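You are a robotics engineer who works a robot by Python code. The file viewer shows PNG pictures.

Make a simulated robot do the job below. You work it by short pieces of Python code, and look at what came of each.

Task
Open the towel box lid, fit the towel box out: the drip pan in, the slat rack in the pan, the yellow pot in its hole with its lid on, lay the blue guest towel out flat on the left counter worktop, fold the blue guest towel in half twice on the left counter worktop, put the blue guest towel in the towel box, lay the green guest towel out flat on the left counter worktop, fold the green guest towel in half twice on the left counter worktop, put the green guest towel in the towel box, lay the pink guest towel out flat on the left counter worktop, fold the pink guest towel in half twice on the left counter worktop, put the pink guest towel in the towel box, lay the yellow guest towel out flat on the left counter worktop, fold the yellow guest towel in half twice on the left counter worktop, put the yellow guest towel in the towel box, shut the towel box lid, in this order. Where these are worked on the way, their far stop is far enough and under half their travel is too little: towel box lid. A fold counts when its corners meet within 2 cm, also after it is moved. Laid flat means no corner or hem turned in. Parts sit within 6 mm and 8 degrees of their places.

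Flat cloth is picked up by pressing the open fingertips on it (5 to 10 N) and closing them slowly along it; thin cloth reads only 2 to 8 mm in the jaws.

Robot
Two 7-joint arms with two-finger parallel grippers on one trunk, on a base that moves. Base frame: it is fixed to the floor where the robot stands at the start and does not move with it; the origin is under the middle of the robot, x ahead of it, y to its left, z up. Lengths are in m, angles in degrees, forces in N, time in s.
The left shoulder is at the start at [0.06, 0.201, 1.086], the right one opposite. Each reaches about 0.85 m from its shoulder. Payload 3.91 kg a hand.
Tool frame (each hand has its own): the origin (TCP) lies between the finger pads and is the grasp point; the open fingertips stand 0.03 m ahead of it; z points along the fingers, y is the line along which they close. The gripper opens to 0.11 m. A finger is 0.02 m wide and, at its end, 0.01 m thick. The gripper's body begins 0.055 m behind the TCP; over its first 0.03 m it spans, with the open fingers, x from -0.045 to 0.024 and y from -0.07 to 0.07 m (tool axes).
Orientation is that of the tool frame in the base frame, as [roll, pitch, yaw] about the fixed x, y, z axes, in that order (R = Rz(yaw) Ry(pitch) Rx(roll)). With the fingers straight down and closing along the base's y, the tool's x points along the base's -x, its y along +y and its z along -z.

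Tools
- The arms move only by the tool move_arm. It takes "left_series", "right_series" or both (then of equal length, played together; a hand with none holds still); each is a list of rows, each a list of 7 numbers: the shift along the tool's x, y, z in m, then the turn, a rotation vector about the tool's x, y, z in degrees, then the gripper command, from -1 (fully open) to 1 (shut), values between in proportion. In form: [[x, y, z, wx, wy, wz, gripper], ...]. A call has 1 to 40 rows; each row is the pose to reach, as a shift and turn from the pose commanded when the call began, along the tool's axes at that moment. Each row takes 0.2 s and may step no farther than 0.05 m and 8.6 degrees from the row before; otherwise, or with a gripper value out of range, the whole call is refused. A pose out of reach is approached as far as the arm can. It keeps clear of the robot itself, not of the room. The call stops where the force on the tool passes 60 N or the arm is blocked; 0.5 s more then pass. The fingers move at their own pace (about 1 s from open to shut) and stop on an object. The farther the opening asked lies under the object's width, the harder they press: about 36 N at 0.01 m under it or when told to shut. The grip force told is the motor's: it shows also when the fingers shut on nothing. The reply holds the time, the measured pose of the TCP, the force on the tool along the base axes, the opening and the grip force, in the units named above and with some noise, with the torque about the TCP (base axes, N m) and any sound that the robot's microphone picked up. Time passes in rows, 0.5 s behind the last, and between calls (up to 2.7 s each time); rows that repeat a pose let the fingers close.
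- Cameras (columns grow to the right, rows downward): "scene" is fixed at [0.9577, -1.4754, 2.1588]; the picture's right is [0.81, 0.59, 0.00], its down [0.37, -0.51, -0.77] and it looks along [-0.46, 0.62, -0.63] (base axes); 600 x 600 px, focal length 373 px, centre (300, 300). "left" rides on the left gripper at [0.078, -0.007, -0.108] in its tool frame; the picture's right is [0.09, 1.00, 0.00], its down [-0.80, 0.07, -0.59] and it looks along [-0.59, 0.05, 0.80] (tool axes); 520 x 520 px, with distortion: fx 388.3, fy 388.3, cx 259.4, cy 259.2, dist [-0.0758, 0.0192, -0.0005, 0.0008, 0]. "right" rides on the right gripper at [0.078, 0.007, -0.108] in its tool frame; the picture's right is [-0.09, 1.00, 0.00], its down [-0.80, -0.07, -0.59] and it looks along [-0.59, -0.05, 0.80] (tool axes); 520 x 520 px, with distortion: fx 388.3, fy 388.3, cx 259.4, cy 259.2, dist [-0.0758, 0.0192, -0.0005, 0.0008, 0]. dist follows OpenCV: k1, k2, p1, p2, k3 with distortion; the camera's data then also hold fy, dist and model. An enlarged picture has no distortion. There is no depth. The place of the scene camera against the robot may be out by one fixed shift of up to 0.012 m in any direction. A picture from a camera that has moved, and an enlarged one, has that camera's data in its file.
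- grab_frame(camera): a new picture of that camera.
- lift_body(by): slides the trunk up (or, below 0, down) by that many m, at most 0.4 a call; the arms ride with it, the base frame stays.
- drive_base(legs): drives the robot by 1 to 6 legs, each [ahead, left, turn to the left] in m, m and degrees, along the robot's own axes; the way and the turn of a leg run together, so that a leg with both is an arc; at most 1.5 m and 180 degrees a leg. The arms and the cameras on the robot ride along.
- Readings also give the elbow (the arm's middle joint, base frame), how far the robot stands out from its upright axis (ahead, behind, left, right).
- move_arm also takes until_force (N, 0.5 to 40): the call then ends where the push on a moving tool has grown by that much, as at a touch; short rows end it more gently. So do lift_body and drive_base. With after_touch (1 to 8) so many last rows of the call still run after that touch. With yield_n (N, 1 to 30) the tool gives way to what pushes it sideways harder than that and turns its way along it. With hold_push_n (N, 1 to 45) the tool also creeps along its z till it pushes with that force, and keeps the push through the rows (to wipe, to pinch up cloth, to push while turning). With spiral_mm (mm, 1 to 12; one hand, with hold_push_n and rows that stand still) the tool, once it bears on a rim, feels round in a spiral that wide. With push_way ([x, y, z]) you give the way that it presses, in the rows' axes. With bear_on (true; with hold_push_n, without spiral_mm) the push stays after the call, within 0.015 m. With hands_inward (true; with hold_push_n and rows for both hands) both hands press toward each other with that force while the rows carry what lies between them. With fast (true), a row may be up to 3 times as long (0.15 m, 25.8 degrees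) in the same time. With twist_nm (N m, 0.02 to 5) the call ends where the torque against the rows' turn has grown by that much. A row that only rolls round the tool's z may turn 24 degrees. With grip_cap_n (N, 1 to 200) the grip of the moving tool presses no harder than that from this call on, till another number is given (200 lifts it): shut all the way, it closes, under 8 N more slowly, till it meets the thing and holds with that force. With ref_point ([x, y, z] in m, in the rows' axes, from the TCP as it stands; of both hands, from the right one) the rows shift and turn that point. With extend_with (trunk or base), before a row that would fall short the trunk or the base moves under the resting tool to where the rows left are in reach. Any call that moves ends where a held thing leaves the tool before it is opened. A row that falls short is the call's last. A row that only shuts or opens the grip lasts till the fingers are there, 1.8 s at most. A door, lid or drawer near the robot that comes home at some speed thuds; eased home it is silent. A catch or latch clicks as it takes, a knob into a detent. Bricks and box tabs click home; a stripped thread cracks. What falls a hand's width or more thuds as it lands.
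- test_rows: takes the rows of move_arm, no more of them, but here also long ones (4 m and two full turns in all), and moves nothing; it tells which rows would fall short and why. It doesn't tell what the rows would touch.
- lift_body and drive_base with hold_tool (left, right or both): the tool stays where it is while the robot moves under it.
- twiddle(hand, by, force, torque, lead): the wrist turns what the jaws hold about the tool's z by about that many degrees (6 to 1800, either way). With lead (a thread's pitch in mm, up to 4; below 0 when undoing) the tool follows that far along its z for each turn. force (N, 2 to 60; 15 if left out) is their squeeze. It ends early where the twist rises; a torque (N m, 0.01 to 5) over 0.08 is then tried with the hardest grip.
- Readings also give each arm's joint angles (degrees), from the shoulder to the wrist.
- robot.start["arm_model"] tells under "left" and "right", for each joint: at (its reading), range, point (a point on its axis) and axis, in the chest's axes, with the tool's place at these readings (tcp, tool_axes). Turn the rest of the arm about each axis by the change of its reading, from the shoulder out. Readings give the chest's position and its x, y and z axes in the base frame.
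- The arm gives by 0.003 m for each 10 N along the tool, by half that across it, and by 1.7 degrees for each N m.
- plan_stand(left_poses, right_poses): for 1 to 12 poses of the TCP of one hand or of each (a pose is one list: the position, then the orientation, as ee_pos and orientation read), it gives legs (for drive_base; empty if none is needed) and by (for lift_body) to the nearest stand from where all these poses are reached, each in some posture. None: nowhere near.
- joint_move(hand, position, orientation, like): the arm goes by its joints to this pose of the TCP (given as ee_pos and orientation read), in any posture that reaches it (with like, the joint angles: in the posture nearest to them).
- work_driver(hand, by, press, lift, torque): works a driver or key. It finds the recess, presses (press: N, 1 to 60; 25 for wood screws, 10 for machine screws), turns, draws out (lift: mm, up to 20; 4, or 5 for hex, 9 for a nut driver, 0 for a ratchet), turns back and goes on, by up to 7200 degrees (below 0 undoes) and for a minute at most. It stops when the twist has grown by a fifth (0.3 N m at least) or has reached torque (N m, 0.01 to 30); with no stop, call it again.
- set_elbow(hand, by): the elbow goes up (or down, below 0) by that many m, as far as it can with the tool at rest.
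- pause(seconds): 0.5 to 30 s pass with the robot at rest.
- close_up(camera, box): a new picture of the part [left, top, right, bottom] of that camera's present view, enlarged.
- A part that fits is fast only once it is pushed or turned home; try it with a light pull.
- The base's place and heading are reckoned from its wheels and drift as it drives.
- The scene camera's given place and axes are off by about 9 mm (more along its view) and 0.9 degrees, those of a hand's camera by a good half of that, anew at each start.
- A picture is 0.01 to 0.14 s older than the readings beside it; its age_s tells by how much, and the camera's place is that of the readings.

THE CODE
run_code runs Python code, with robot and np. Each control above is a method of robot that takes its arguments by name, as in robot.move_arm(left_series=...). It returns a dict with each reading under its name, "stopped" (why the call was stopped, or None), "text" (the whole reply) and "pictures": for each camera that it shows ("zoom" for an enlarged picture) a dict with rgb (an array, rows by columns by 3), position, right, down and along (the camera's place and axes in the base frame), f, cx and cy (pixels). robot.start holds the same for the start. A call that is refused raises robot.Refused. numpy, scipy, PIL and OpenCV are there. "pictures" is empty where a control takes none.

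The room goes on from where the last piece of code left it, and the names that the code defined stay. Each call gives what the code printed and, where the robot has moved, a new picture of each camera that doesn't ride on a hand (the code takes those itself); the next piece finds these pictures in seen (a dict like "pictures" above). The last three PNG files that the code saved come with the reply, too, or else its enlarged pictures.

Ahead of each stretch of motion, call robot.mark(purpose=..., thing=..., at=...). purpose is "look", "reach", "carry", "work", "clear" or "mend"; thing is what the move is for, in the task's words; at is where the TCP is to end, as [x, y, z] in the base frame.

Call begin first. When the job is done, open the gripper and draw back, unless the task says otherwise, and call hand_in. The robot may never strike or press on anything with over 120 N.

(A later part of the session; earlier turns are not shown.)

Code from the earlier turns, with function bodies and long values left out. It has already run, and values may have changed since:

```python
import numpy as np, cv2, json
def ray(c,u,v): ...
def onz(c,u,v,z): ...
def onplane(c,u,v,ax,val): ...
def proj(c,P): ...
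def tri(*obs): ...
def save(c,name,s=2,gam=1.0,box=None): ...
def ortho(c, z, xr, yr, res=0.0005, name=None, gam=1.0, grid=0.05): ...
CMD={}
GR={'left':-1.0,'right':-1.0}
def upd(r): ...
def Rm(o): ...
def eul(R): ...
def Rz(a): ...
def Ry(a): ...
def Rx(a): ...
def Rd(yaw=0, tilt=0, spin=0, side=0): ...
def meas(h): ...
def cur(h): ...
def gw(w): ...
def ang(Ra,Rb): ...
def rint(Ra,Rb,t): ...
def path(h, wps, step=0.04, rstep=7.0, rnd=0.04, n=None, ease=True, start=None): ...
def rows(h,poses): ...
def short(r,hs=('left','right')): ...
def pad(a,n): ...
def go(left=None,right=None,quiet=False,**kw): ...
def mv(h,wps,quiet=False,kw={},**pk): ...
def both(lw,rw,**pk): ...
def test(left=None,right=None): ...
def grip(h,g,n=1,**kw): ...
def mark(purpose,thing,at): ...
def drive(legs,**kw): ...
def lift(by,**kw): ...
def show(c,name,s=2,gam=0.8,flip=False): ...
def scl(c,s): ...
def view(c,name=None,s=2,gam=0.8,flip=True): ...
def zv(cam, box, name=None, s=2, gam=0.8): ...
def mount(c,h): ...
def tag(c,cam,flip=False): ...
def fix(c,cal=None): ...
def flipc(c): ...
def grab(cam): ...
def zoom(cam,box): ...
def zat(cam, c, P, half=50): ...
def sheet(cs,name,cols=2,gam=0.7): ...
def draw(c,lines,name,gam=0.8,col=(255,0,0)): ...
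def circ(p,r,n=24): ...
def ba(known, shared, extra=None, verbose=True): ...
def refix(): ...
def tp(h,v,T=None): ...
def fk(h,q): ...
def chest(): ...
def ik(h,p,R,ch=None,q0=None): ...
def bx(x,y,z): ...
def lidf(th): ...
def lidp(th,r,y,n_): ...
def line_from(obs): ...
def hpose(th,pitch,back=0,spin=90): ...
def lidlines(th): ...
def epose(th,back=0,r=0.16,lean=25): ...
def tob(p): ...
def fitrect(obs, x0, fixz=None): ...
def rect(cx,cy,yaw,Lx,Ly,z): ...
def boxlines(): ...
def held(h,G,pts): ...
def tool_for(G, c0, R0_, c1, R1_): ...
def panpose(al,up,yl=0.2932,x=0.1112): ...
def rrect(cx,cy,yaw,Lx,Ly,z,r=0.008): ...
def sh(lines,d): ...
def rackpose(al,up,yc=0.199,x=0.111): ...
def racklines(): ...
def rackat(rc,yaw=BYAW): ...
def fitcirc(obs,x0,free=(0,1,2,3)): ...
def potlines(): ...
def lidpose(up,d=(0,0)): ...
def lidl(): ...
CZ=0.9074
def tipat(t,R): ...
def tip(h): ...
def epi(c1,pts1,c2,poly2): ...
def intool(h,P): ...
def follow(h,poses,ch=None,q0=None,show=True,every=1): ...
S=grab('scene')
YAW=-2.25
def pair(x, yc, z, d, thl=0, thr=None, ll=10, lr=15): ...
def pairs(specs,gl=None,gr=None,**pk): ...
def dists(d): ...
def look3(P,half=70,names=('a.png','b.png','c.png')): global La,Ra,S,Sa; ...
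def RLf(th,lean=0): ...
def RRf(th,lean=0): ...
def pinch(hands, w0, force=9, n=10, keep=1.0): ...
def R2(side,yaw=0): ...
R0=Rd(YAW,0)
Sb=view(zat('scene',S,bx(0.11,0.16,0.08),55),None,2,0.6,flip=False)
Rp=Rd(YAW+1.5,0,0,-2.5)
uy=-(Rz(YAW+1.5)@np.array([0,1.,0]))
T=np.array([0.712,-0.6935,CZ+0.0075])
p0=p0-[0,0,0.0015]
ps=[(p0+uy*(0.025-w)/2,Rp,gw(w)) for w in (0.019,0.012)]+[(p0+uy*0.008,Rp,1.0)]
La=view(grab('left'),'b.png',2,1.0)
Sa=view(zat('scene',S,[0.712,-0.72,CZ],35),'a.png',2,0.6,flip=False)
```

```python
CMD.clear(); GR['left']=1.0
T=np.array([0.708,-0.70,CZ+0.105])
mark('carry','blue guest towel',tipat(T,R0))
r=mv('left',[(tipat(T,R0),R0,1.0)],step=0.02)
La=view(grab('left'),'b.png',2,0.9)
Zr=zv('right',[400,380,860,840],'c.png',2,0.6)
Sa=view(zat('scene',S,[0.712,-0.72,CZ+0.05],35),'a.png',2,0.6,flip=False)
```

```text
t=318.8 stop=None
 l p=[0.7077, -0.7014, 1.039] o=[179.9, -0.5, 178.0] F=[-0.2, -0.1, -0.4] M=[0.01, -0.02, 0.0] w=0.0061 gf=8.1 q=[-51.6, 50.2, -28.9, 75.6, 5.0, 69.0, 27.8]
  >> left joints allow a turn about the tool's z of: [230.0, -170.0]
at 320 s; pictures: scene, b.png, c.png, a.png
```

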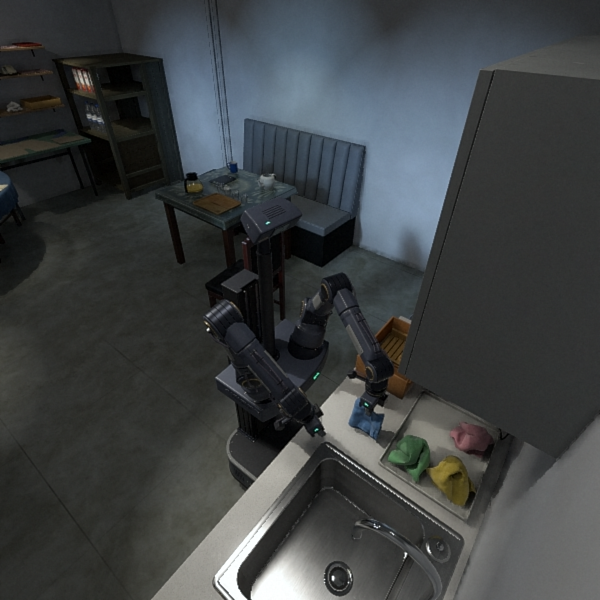

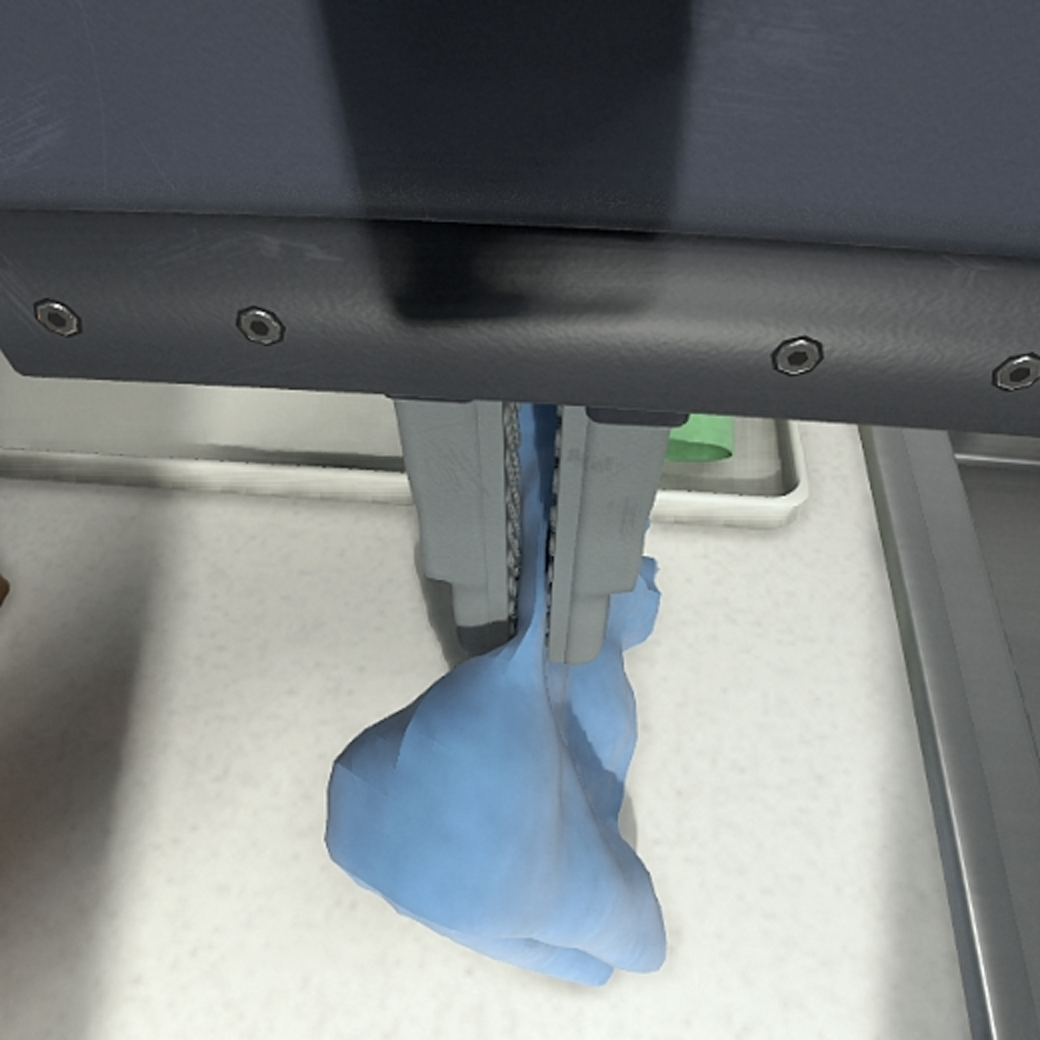

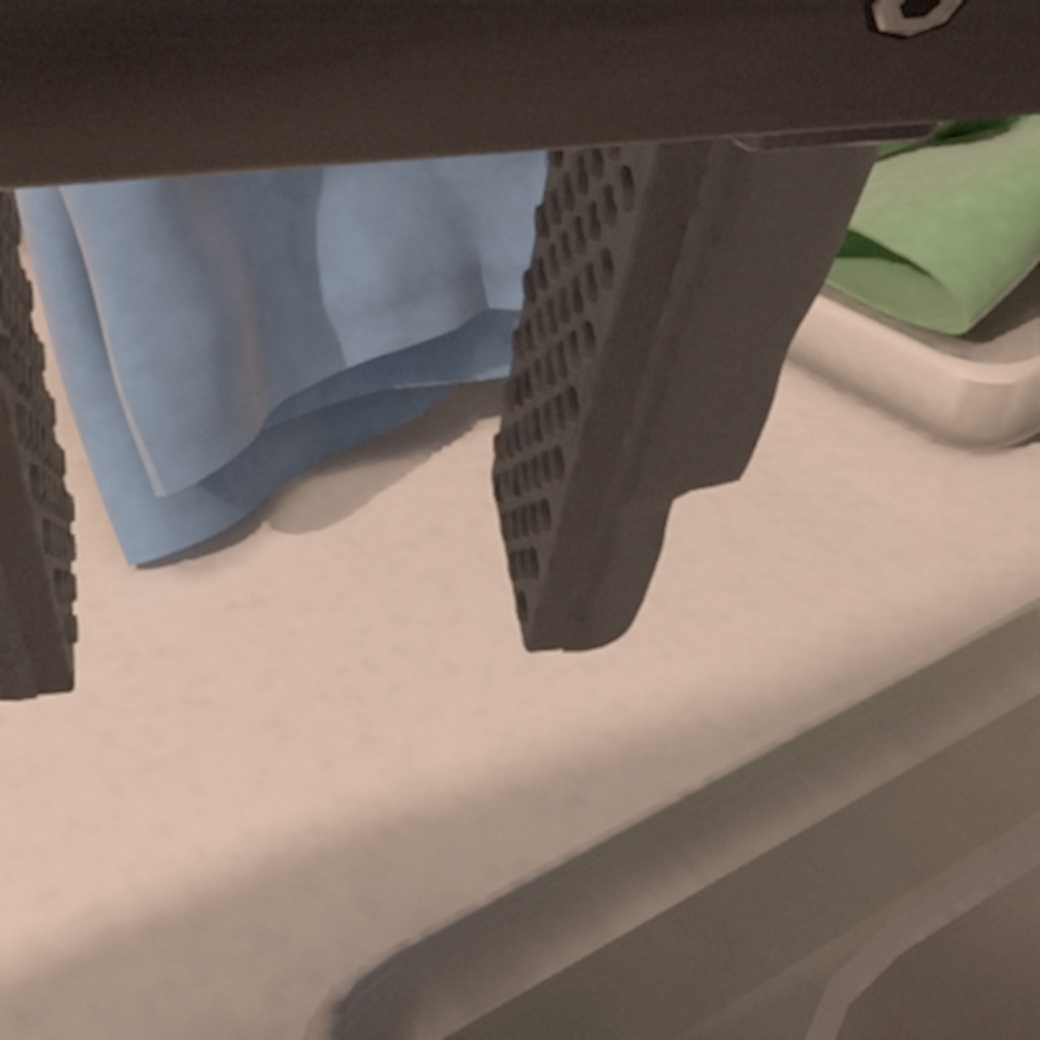

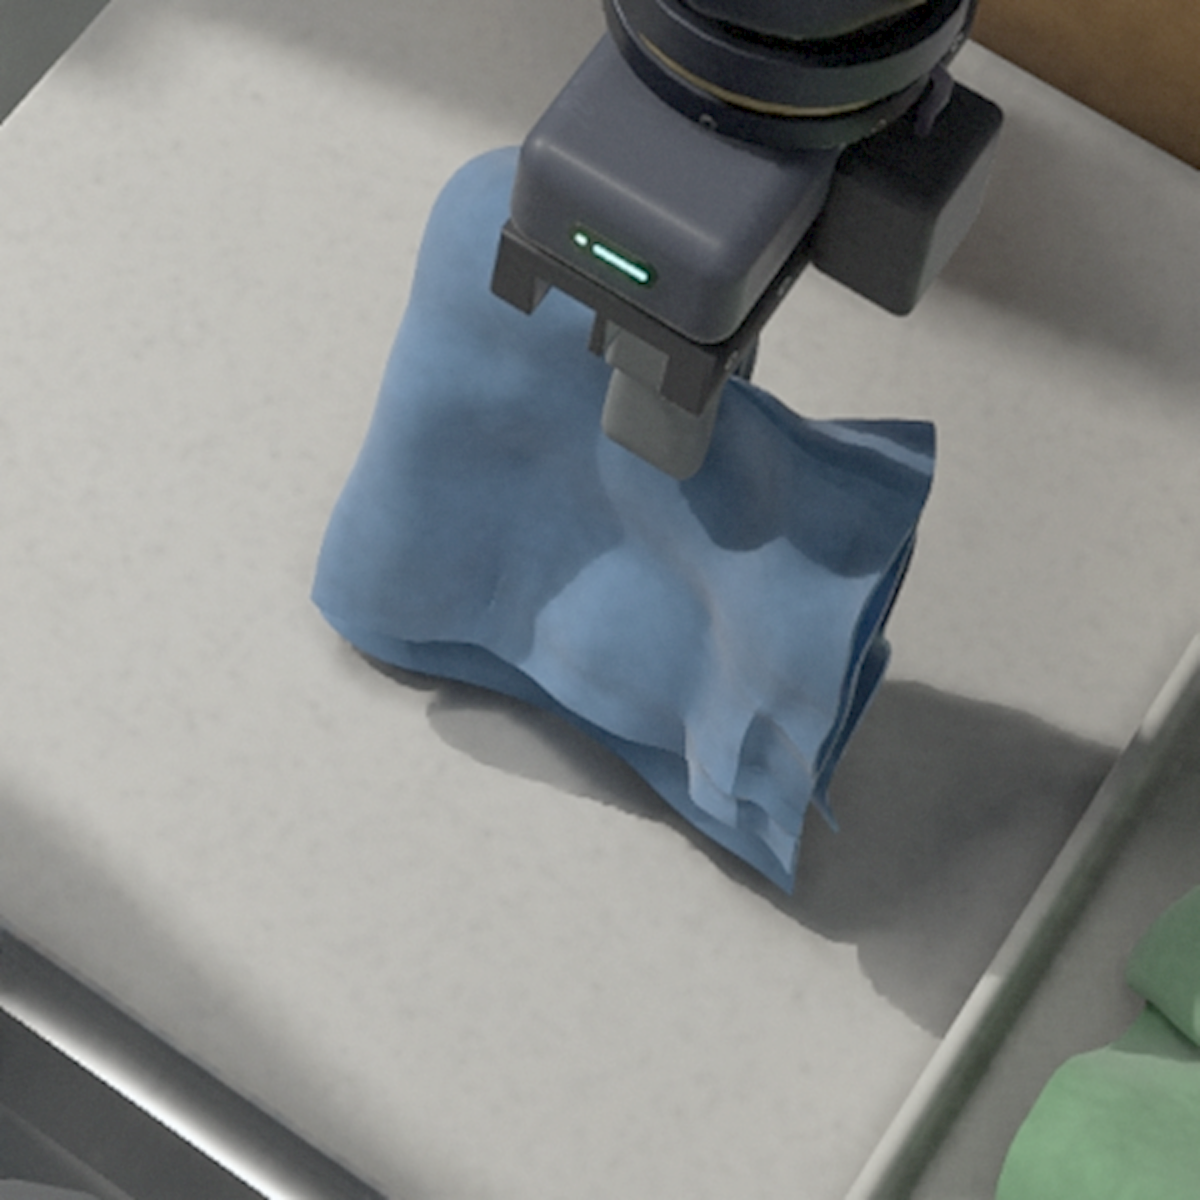

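```python
Zs=view(zat('scene',S,[0.765,-0.715,CZ+0.03],17),'a.png',2,0.55,flip=False)
Ra=view(grab('right'),'c.png',2,0.6)
Zl=zv('left',[560,470,740,650],'b.png',2,0.9)
```

```text
at 320 s; pictures: a.png, c.png, b.png
```

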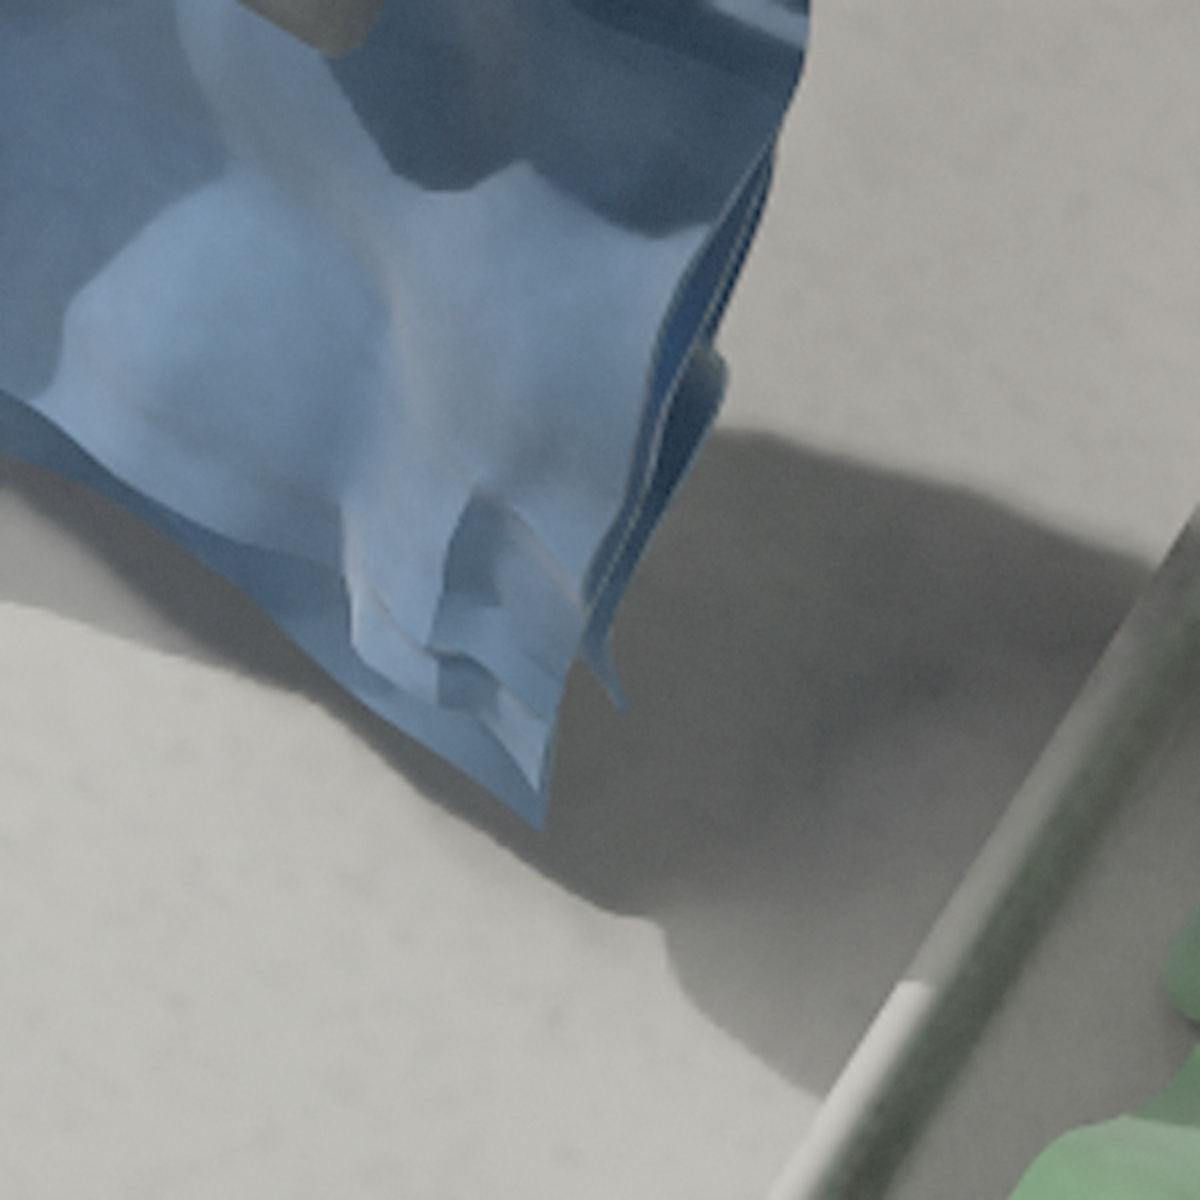

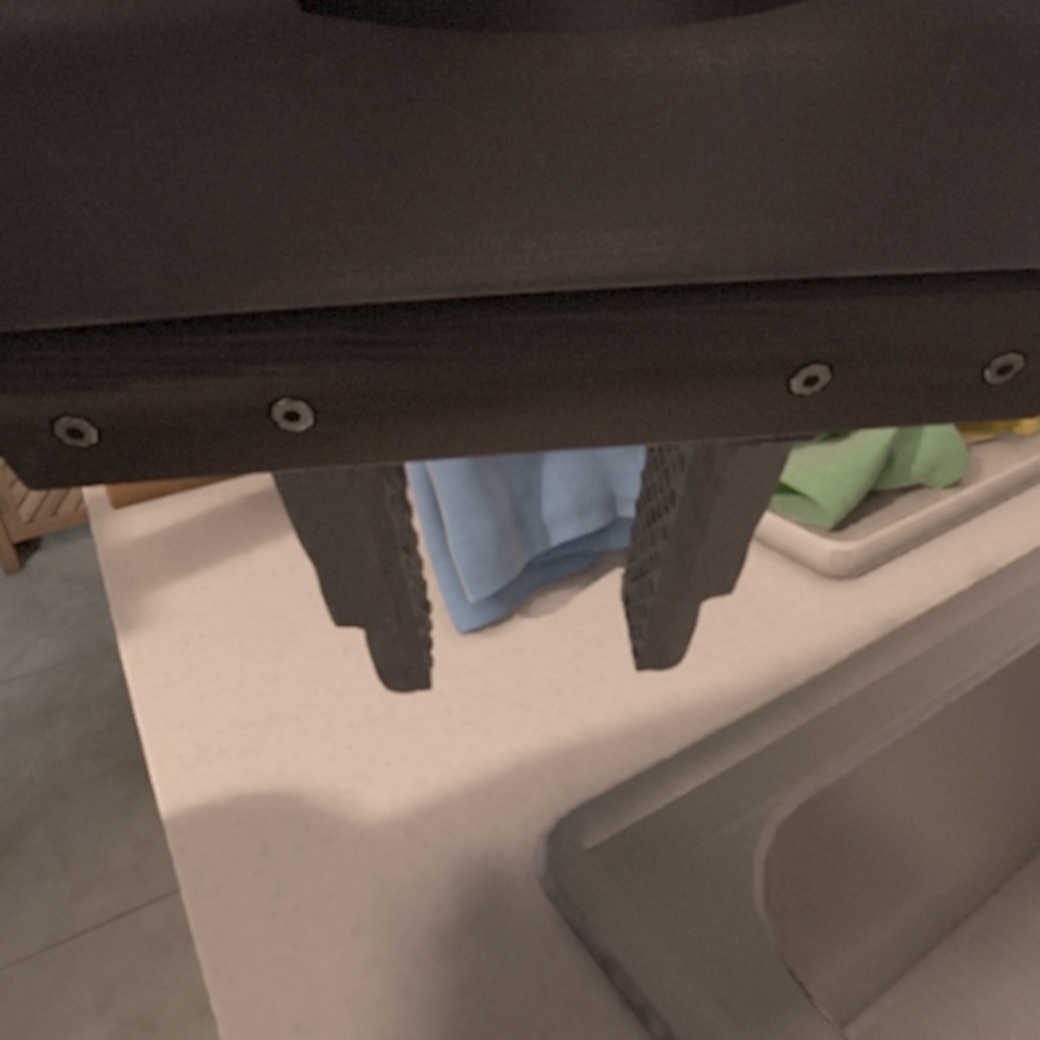

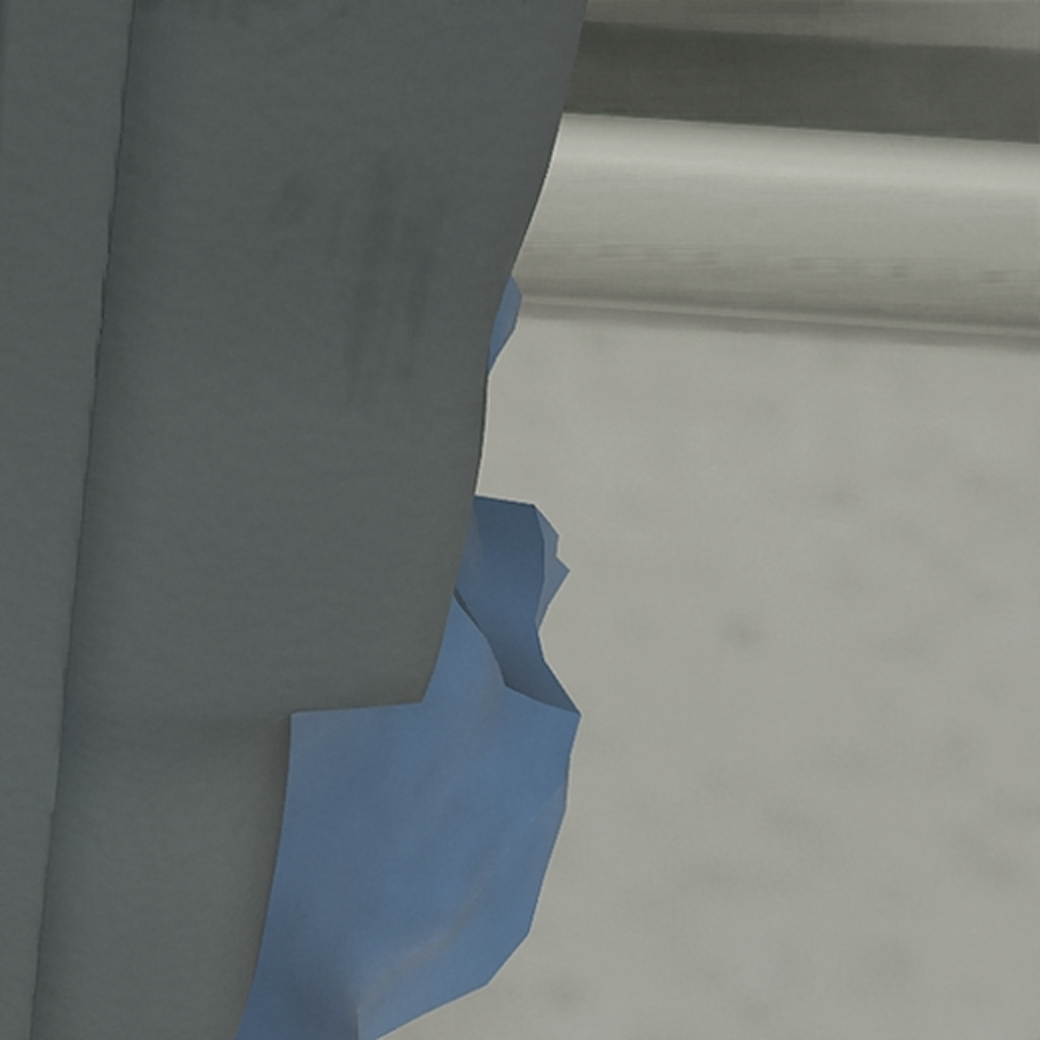

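```python
for P in ([0.708,-0.735],[0.69,-0.73],[0.68,-0.72],[0.765,-0.79],[0.765,-0.78],[0.765,-0.77]): print(P,proj(Ra,P+[CZ+0.01]))
```

```text
[0.708, -0.735] [584.9427 585.1304]
[0.69, -0.73] [545.1511 594.2488]
[0.68, -0.72] [513.1007 592.0345]
[0.765, -0.79] [770.193  595.2223]
[0.765, -0.78] [752.012 585.123]
[0.765, -0.77] [734.5472 575.4288]
at 320 s; pictures: none, as the robot has not moved
```

```python
W=[(0.66,-0.705,0.103),(0.642,-0.69,0.082),(0.638,-0.66,0.045),(0.637,-0.635,0.011)]
mark('mend','blue guest towel',tipat([0.637,-0.635,CZ+0.011],R0))
r=mv('left',[(tipat([x,y,CZ+z],R0),R0,1.0) for x,y,z in W],step=0.022,rnd=0.02)
La=view(grab('left'),'b.png',2,0.9)
Zr=zv('right',[380,430,680,730],'c.png',2,0.65)
Sa=view(zat('scene',S,[0.65,-0.68,CZ+0.02],35),'a.png',2,0.6,flip=False)
```

```text
t=321.9 stop=None
 l p=[0.6363, -0.6353, 0.9468] o=[180.0, -0.5, 177.9] F=[-0.5, 0.2, 3.2] M=[-0.02, -0.02, 0.0] w=0.0065 gf=8.3 q=[-52.5, 45.3, -30.1, 104.4, 5.0, 44.9, 24.6]
  >> left joints allow a turn about the tool's z of: [250.0, -190.0]
at 322 s; pictures: scene, b.png, c.png, a.png
```

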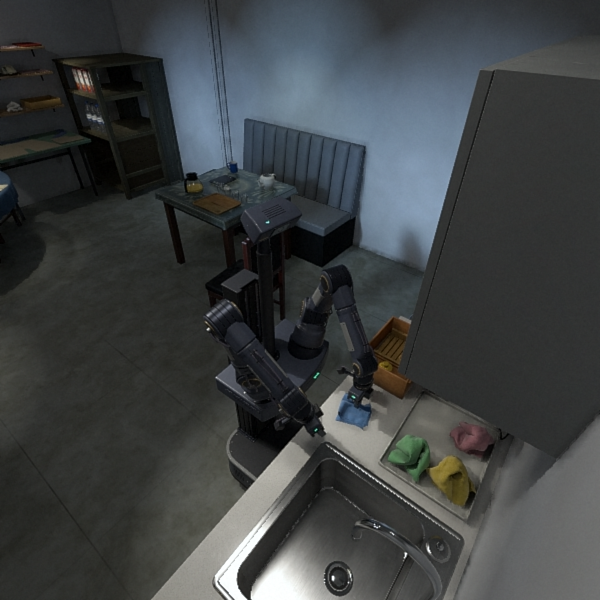

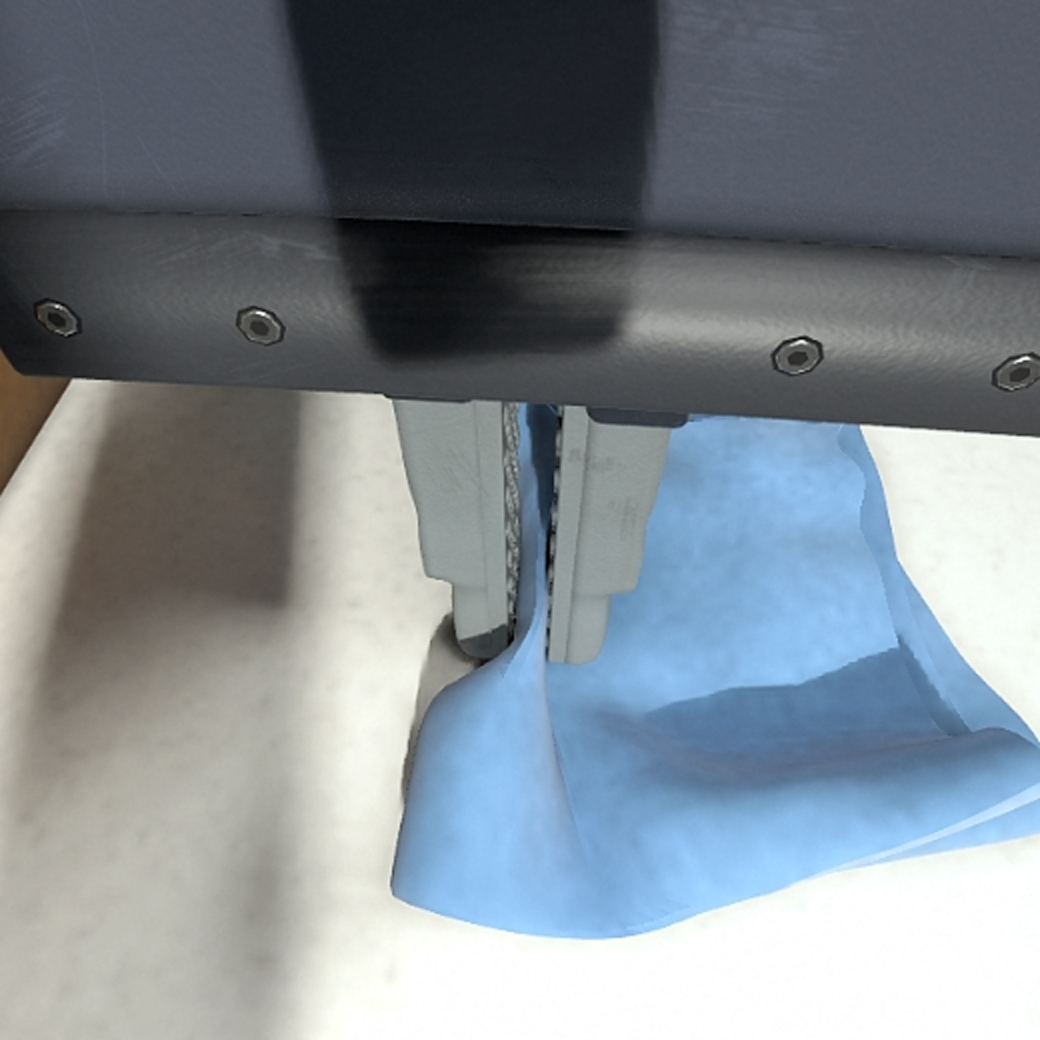

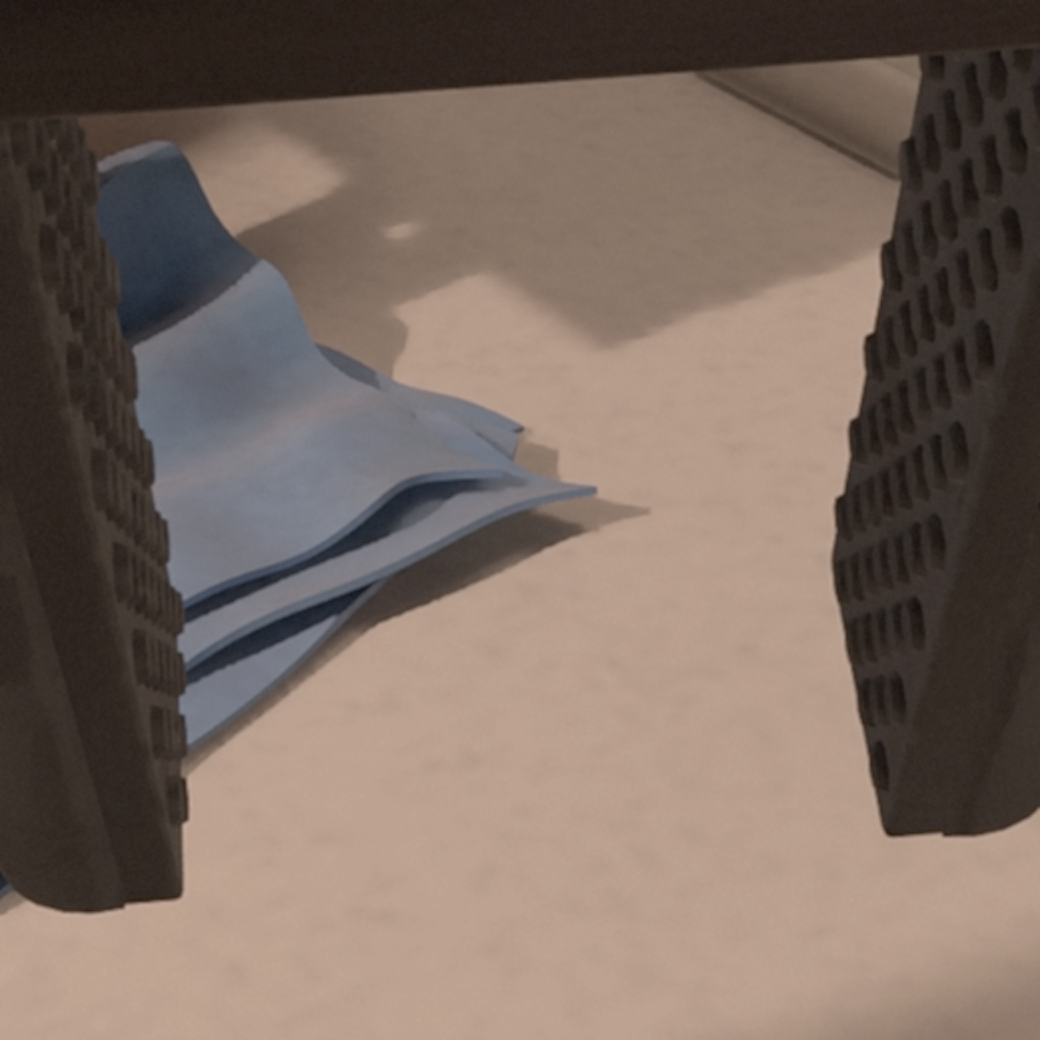

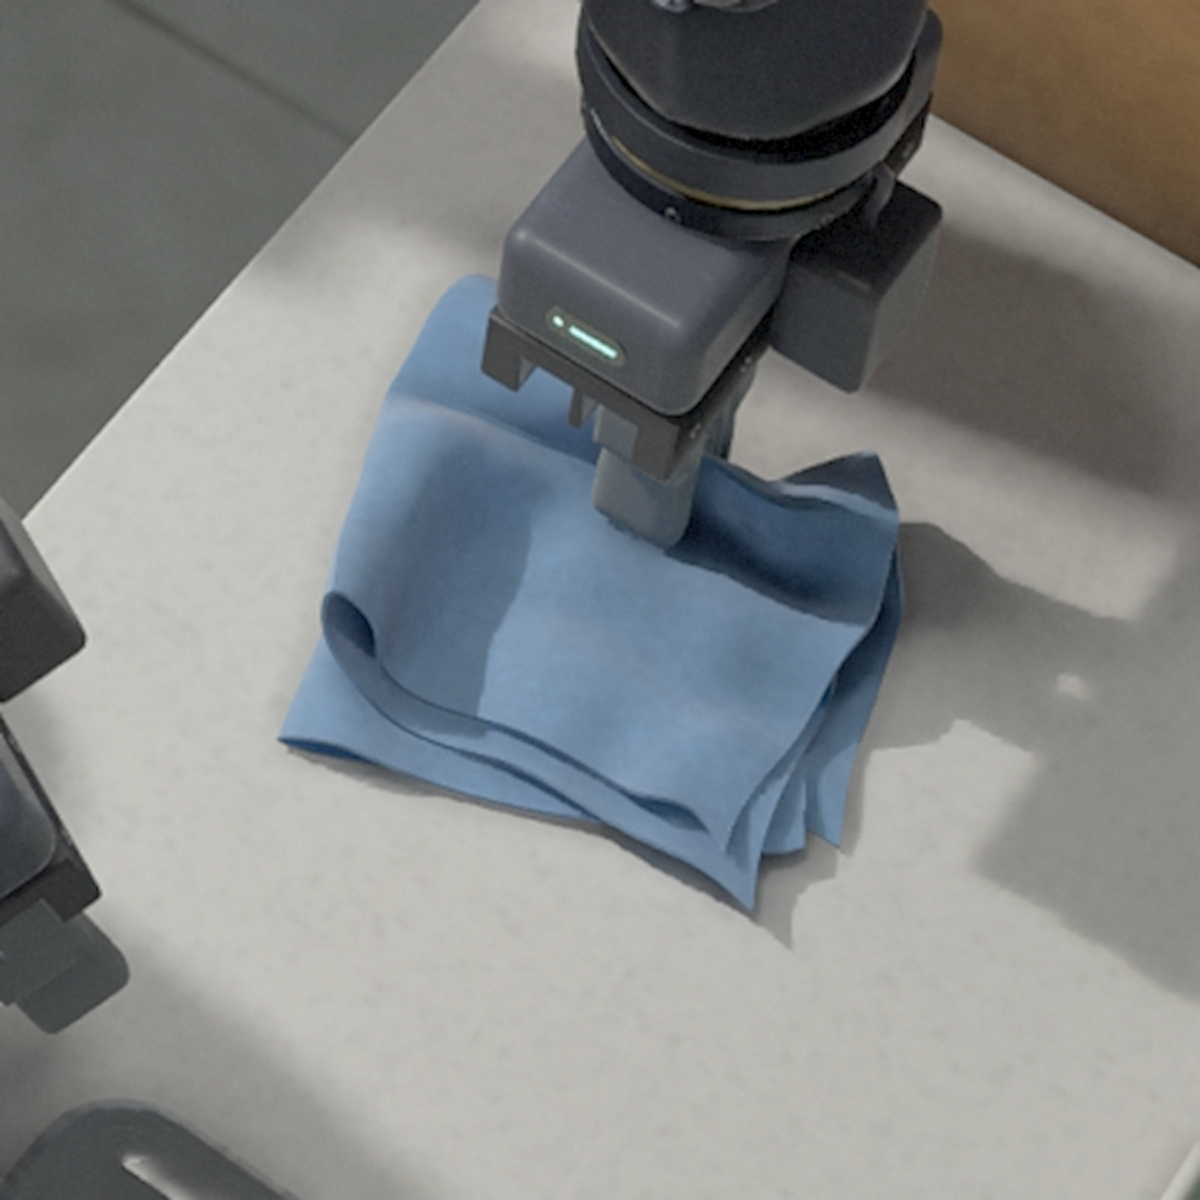

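```python
p0,_=cur('left')
Th=np.array([0.645,-0.665,CZ+0.07])
mark('clear','blue guest towel',tipat(Th,R0))
r=go(left=[(p0+[0,0.006,0.002],R0,gw(0.02)),(p0+[0,0.012,0.004],R0,gw(0.036)),(p0+[0,0.014,0.012],R0,gw(0.045))]+path('left',[(p0+[0,0.012,0.04],R0),(tipat(Th,R0),R0)],start=(p0+[0,0.014,0.012],R0,gw(0.045)),step=0.025,rnd=0.015))
La=view(grab('left'),'b.png',2,0.9)
Zr=zv('right',[380,430,680,730],'c.png',2,0.65)
Sa=view(zat('scene',S,[0.65,-0.68,CZ+0.02],35),'a.png',2,0.6,flip=False)
```

```text
t=323.9 stop=None
 l p=[0.6443, -0.6665, 1.0043] o=[179.6, -0.2, 177.9] F=[0.1, -0.1, 0.1] M=[0.02, 0.02, 0.01] w=0.0450 gf=0.1 q=[-56.8, 43.0, -30.6, 96.2, 3.6, 56.4, 28.9]
  >> left joints allow a turn about the tool's z of: [250.0, -190.0]
at 324 s; pictures: scene, b.png, c.png, a.png
```

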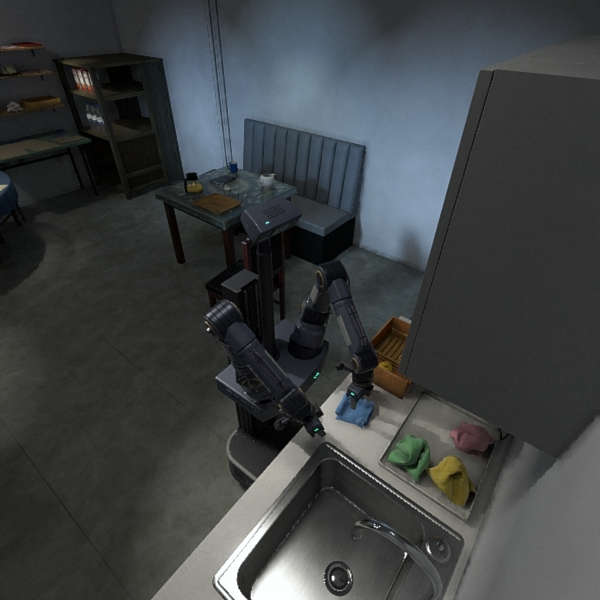

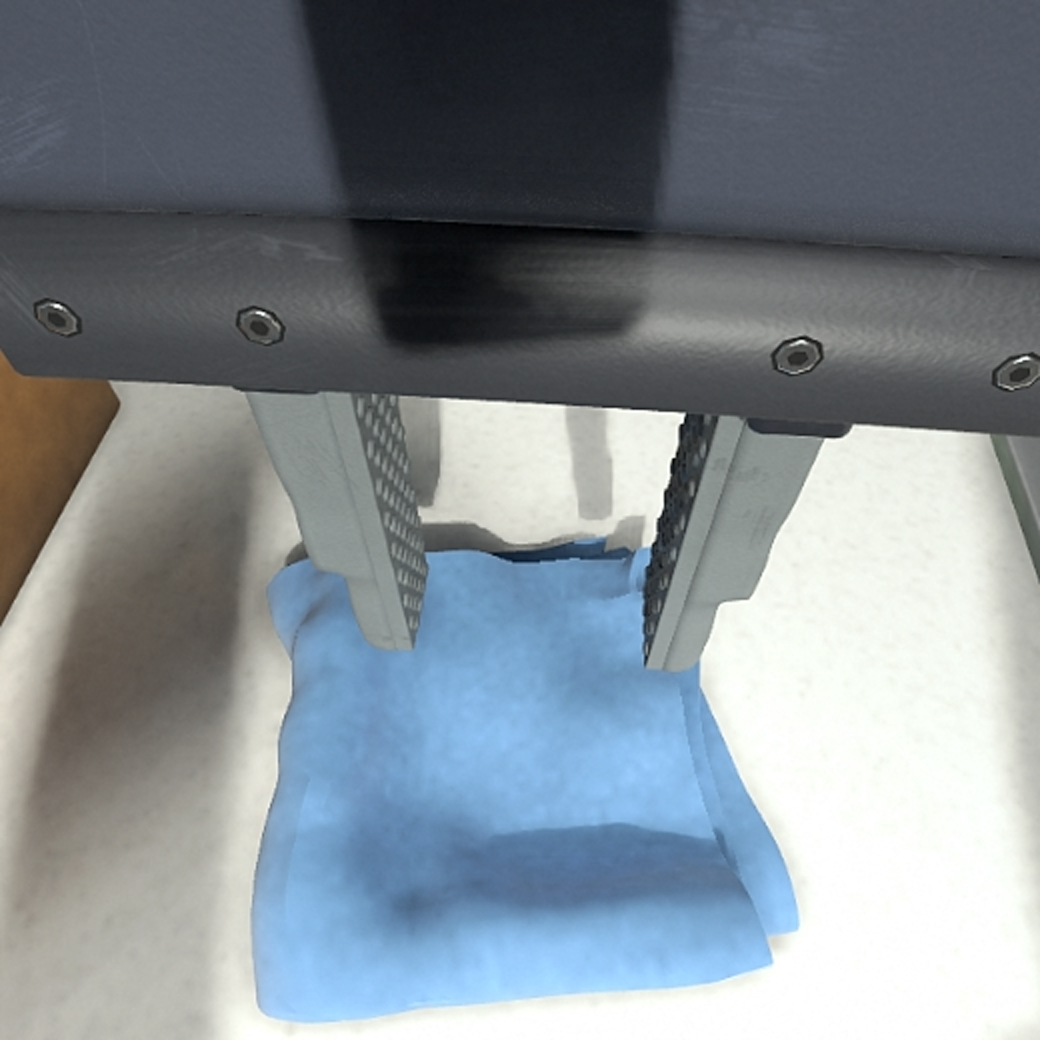

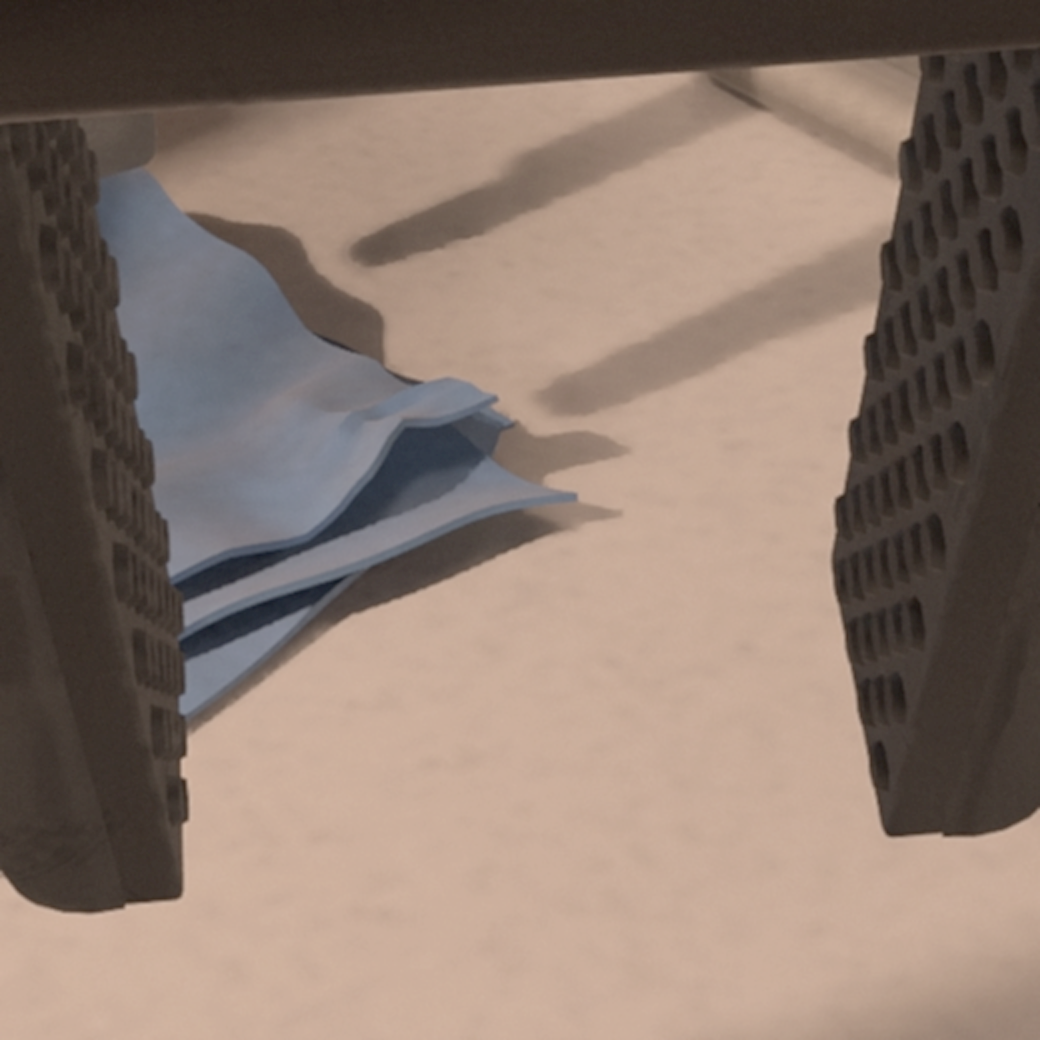

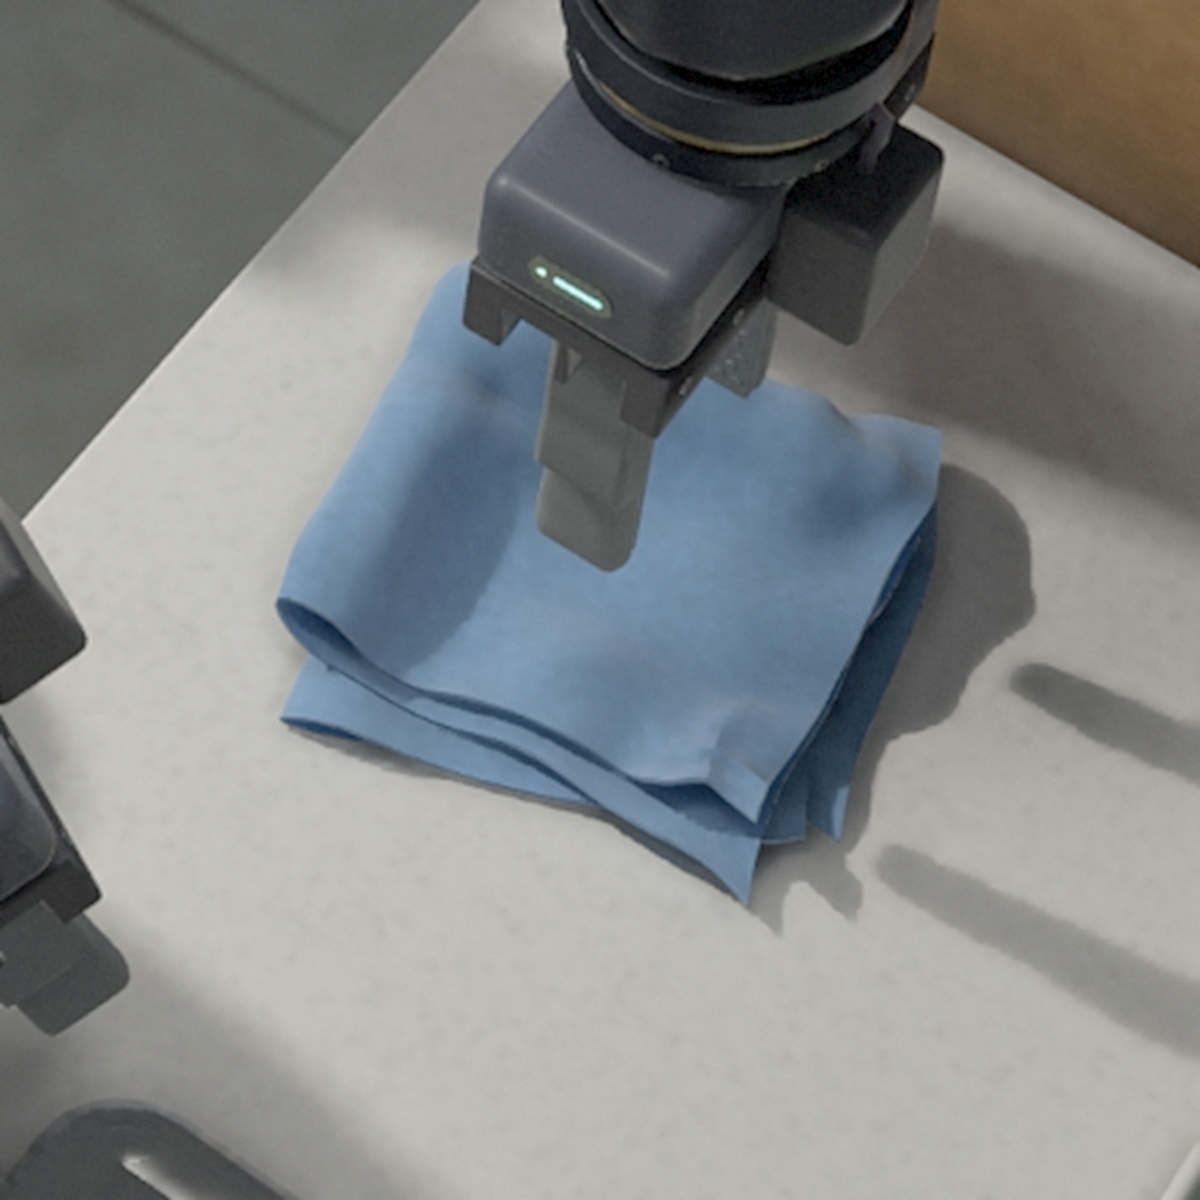

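```python
pts={'A':((758,822),(497,400)),'B':((747,902),(577,496)),'D':((838,842),(514,425))}
P={k:tri((Sa,*a),(Zr,*b)) for k,(a,b) in pts.items()}
for k,v in P.items(): print(k,v)
P={k:v[0] for k,v in P.items()}; P['C']=onz(Sa,805,840,P['D'][2])
import itertools
print({a+b:round(1000*np.linalg.norm(P[a]-P[b]),1) for a,b in itertools.combinations(P,2)})
print('tubes',tri((Sa,283,720),(La,797,930)),tri((Sa,277,604),(La,773,963)))
print('fold hem end',tri((Sa,942,430),(La,268,592)))
ortho(Sa,CZ+0.008,(0.54,0.74),(-0.77,-0.57),0.0002,'a.png',0.6,0.02)
Zl=zv('left',[200,500,620,920],'b.png',2,1.0)
```

```text
A (array([ 0.7002, -0.702 ,  0.924 ]), [0.0026, 0.0026])
B (array([ 0.7052, -0.7129,  0.9121]), [0.0027, 0.0027])
D (array([ 0.7133, -0.686 ,  0.9079]), [0.0024, 0.0024])
{'AB': np.float64(16.9), 'AD': np.float64(26.2), 'AC': np.float64(20.6), 'BD': np.float64(28.4), 'BC': np.float64(21.2), 'DC': np.float64(7.8)}
tubes (array([ 0.599 , -0.7336,  0.9045]), [0.0019, 0.0019]) (array([ 0.5888, -0.7213,  0.9247]), [0.0013, 0.0013])
fold hem end (array([ 0.6841, -0.5836,  0.9111]), [0.001, 0.001])
at 324 s; pictures: a.png, b.png
```

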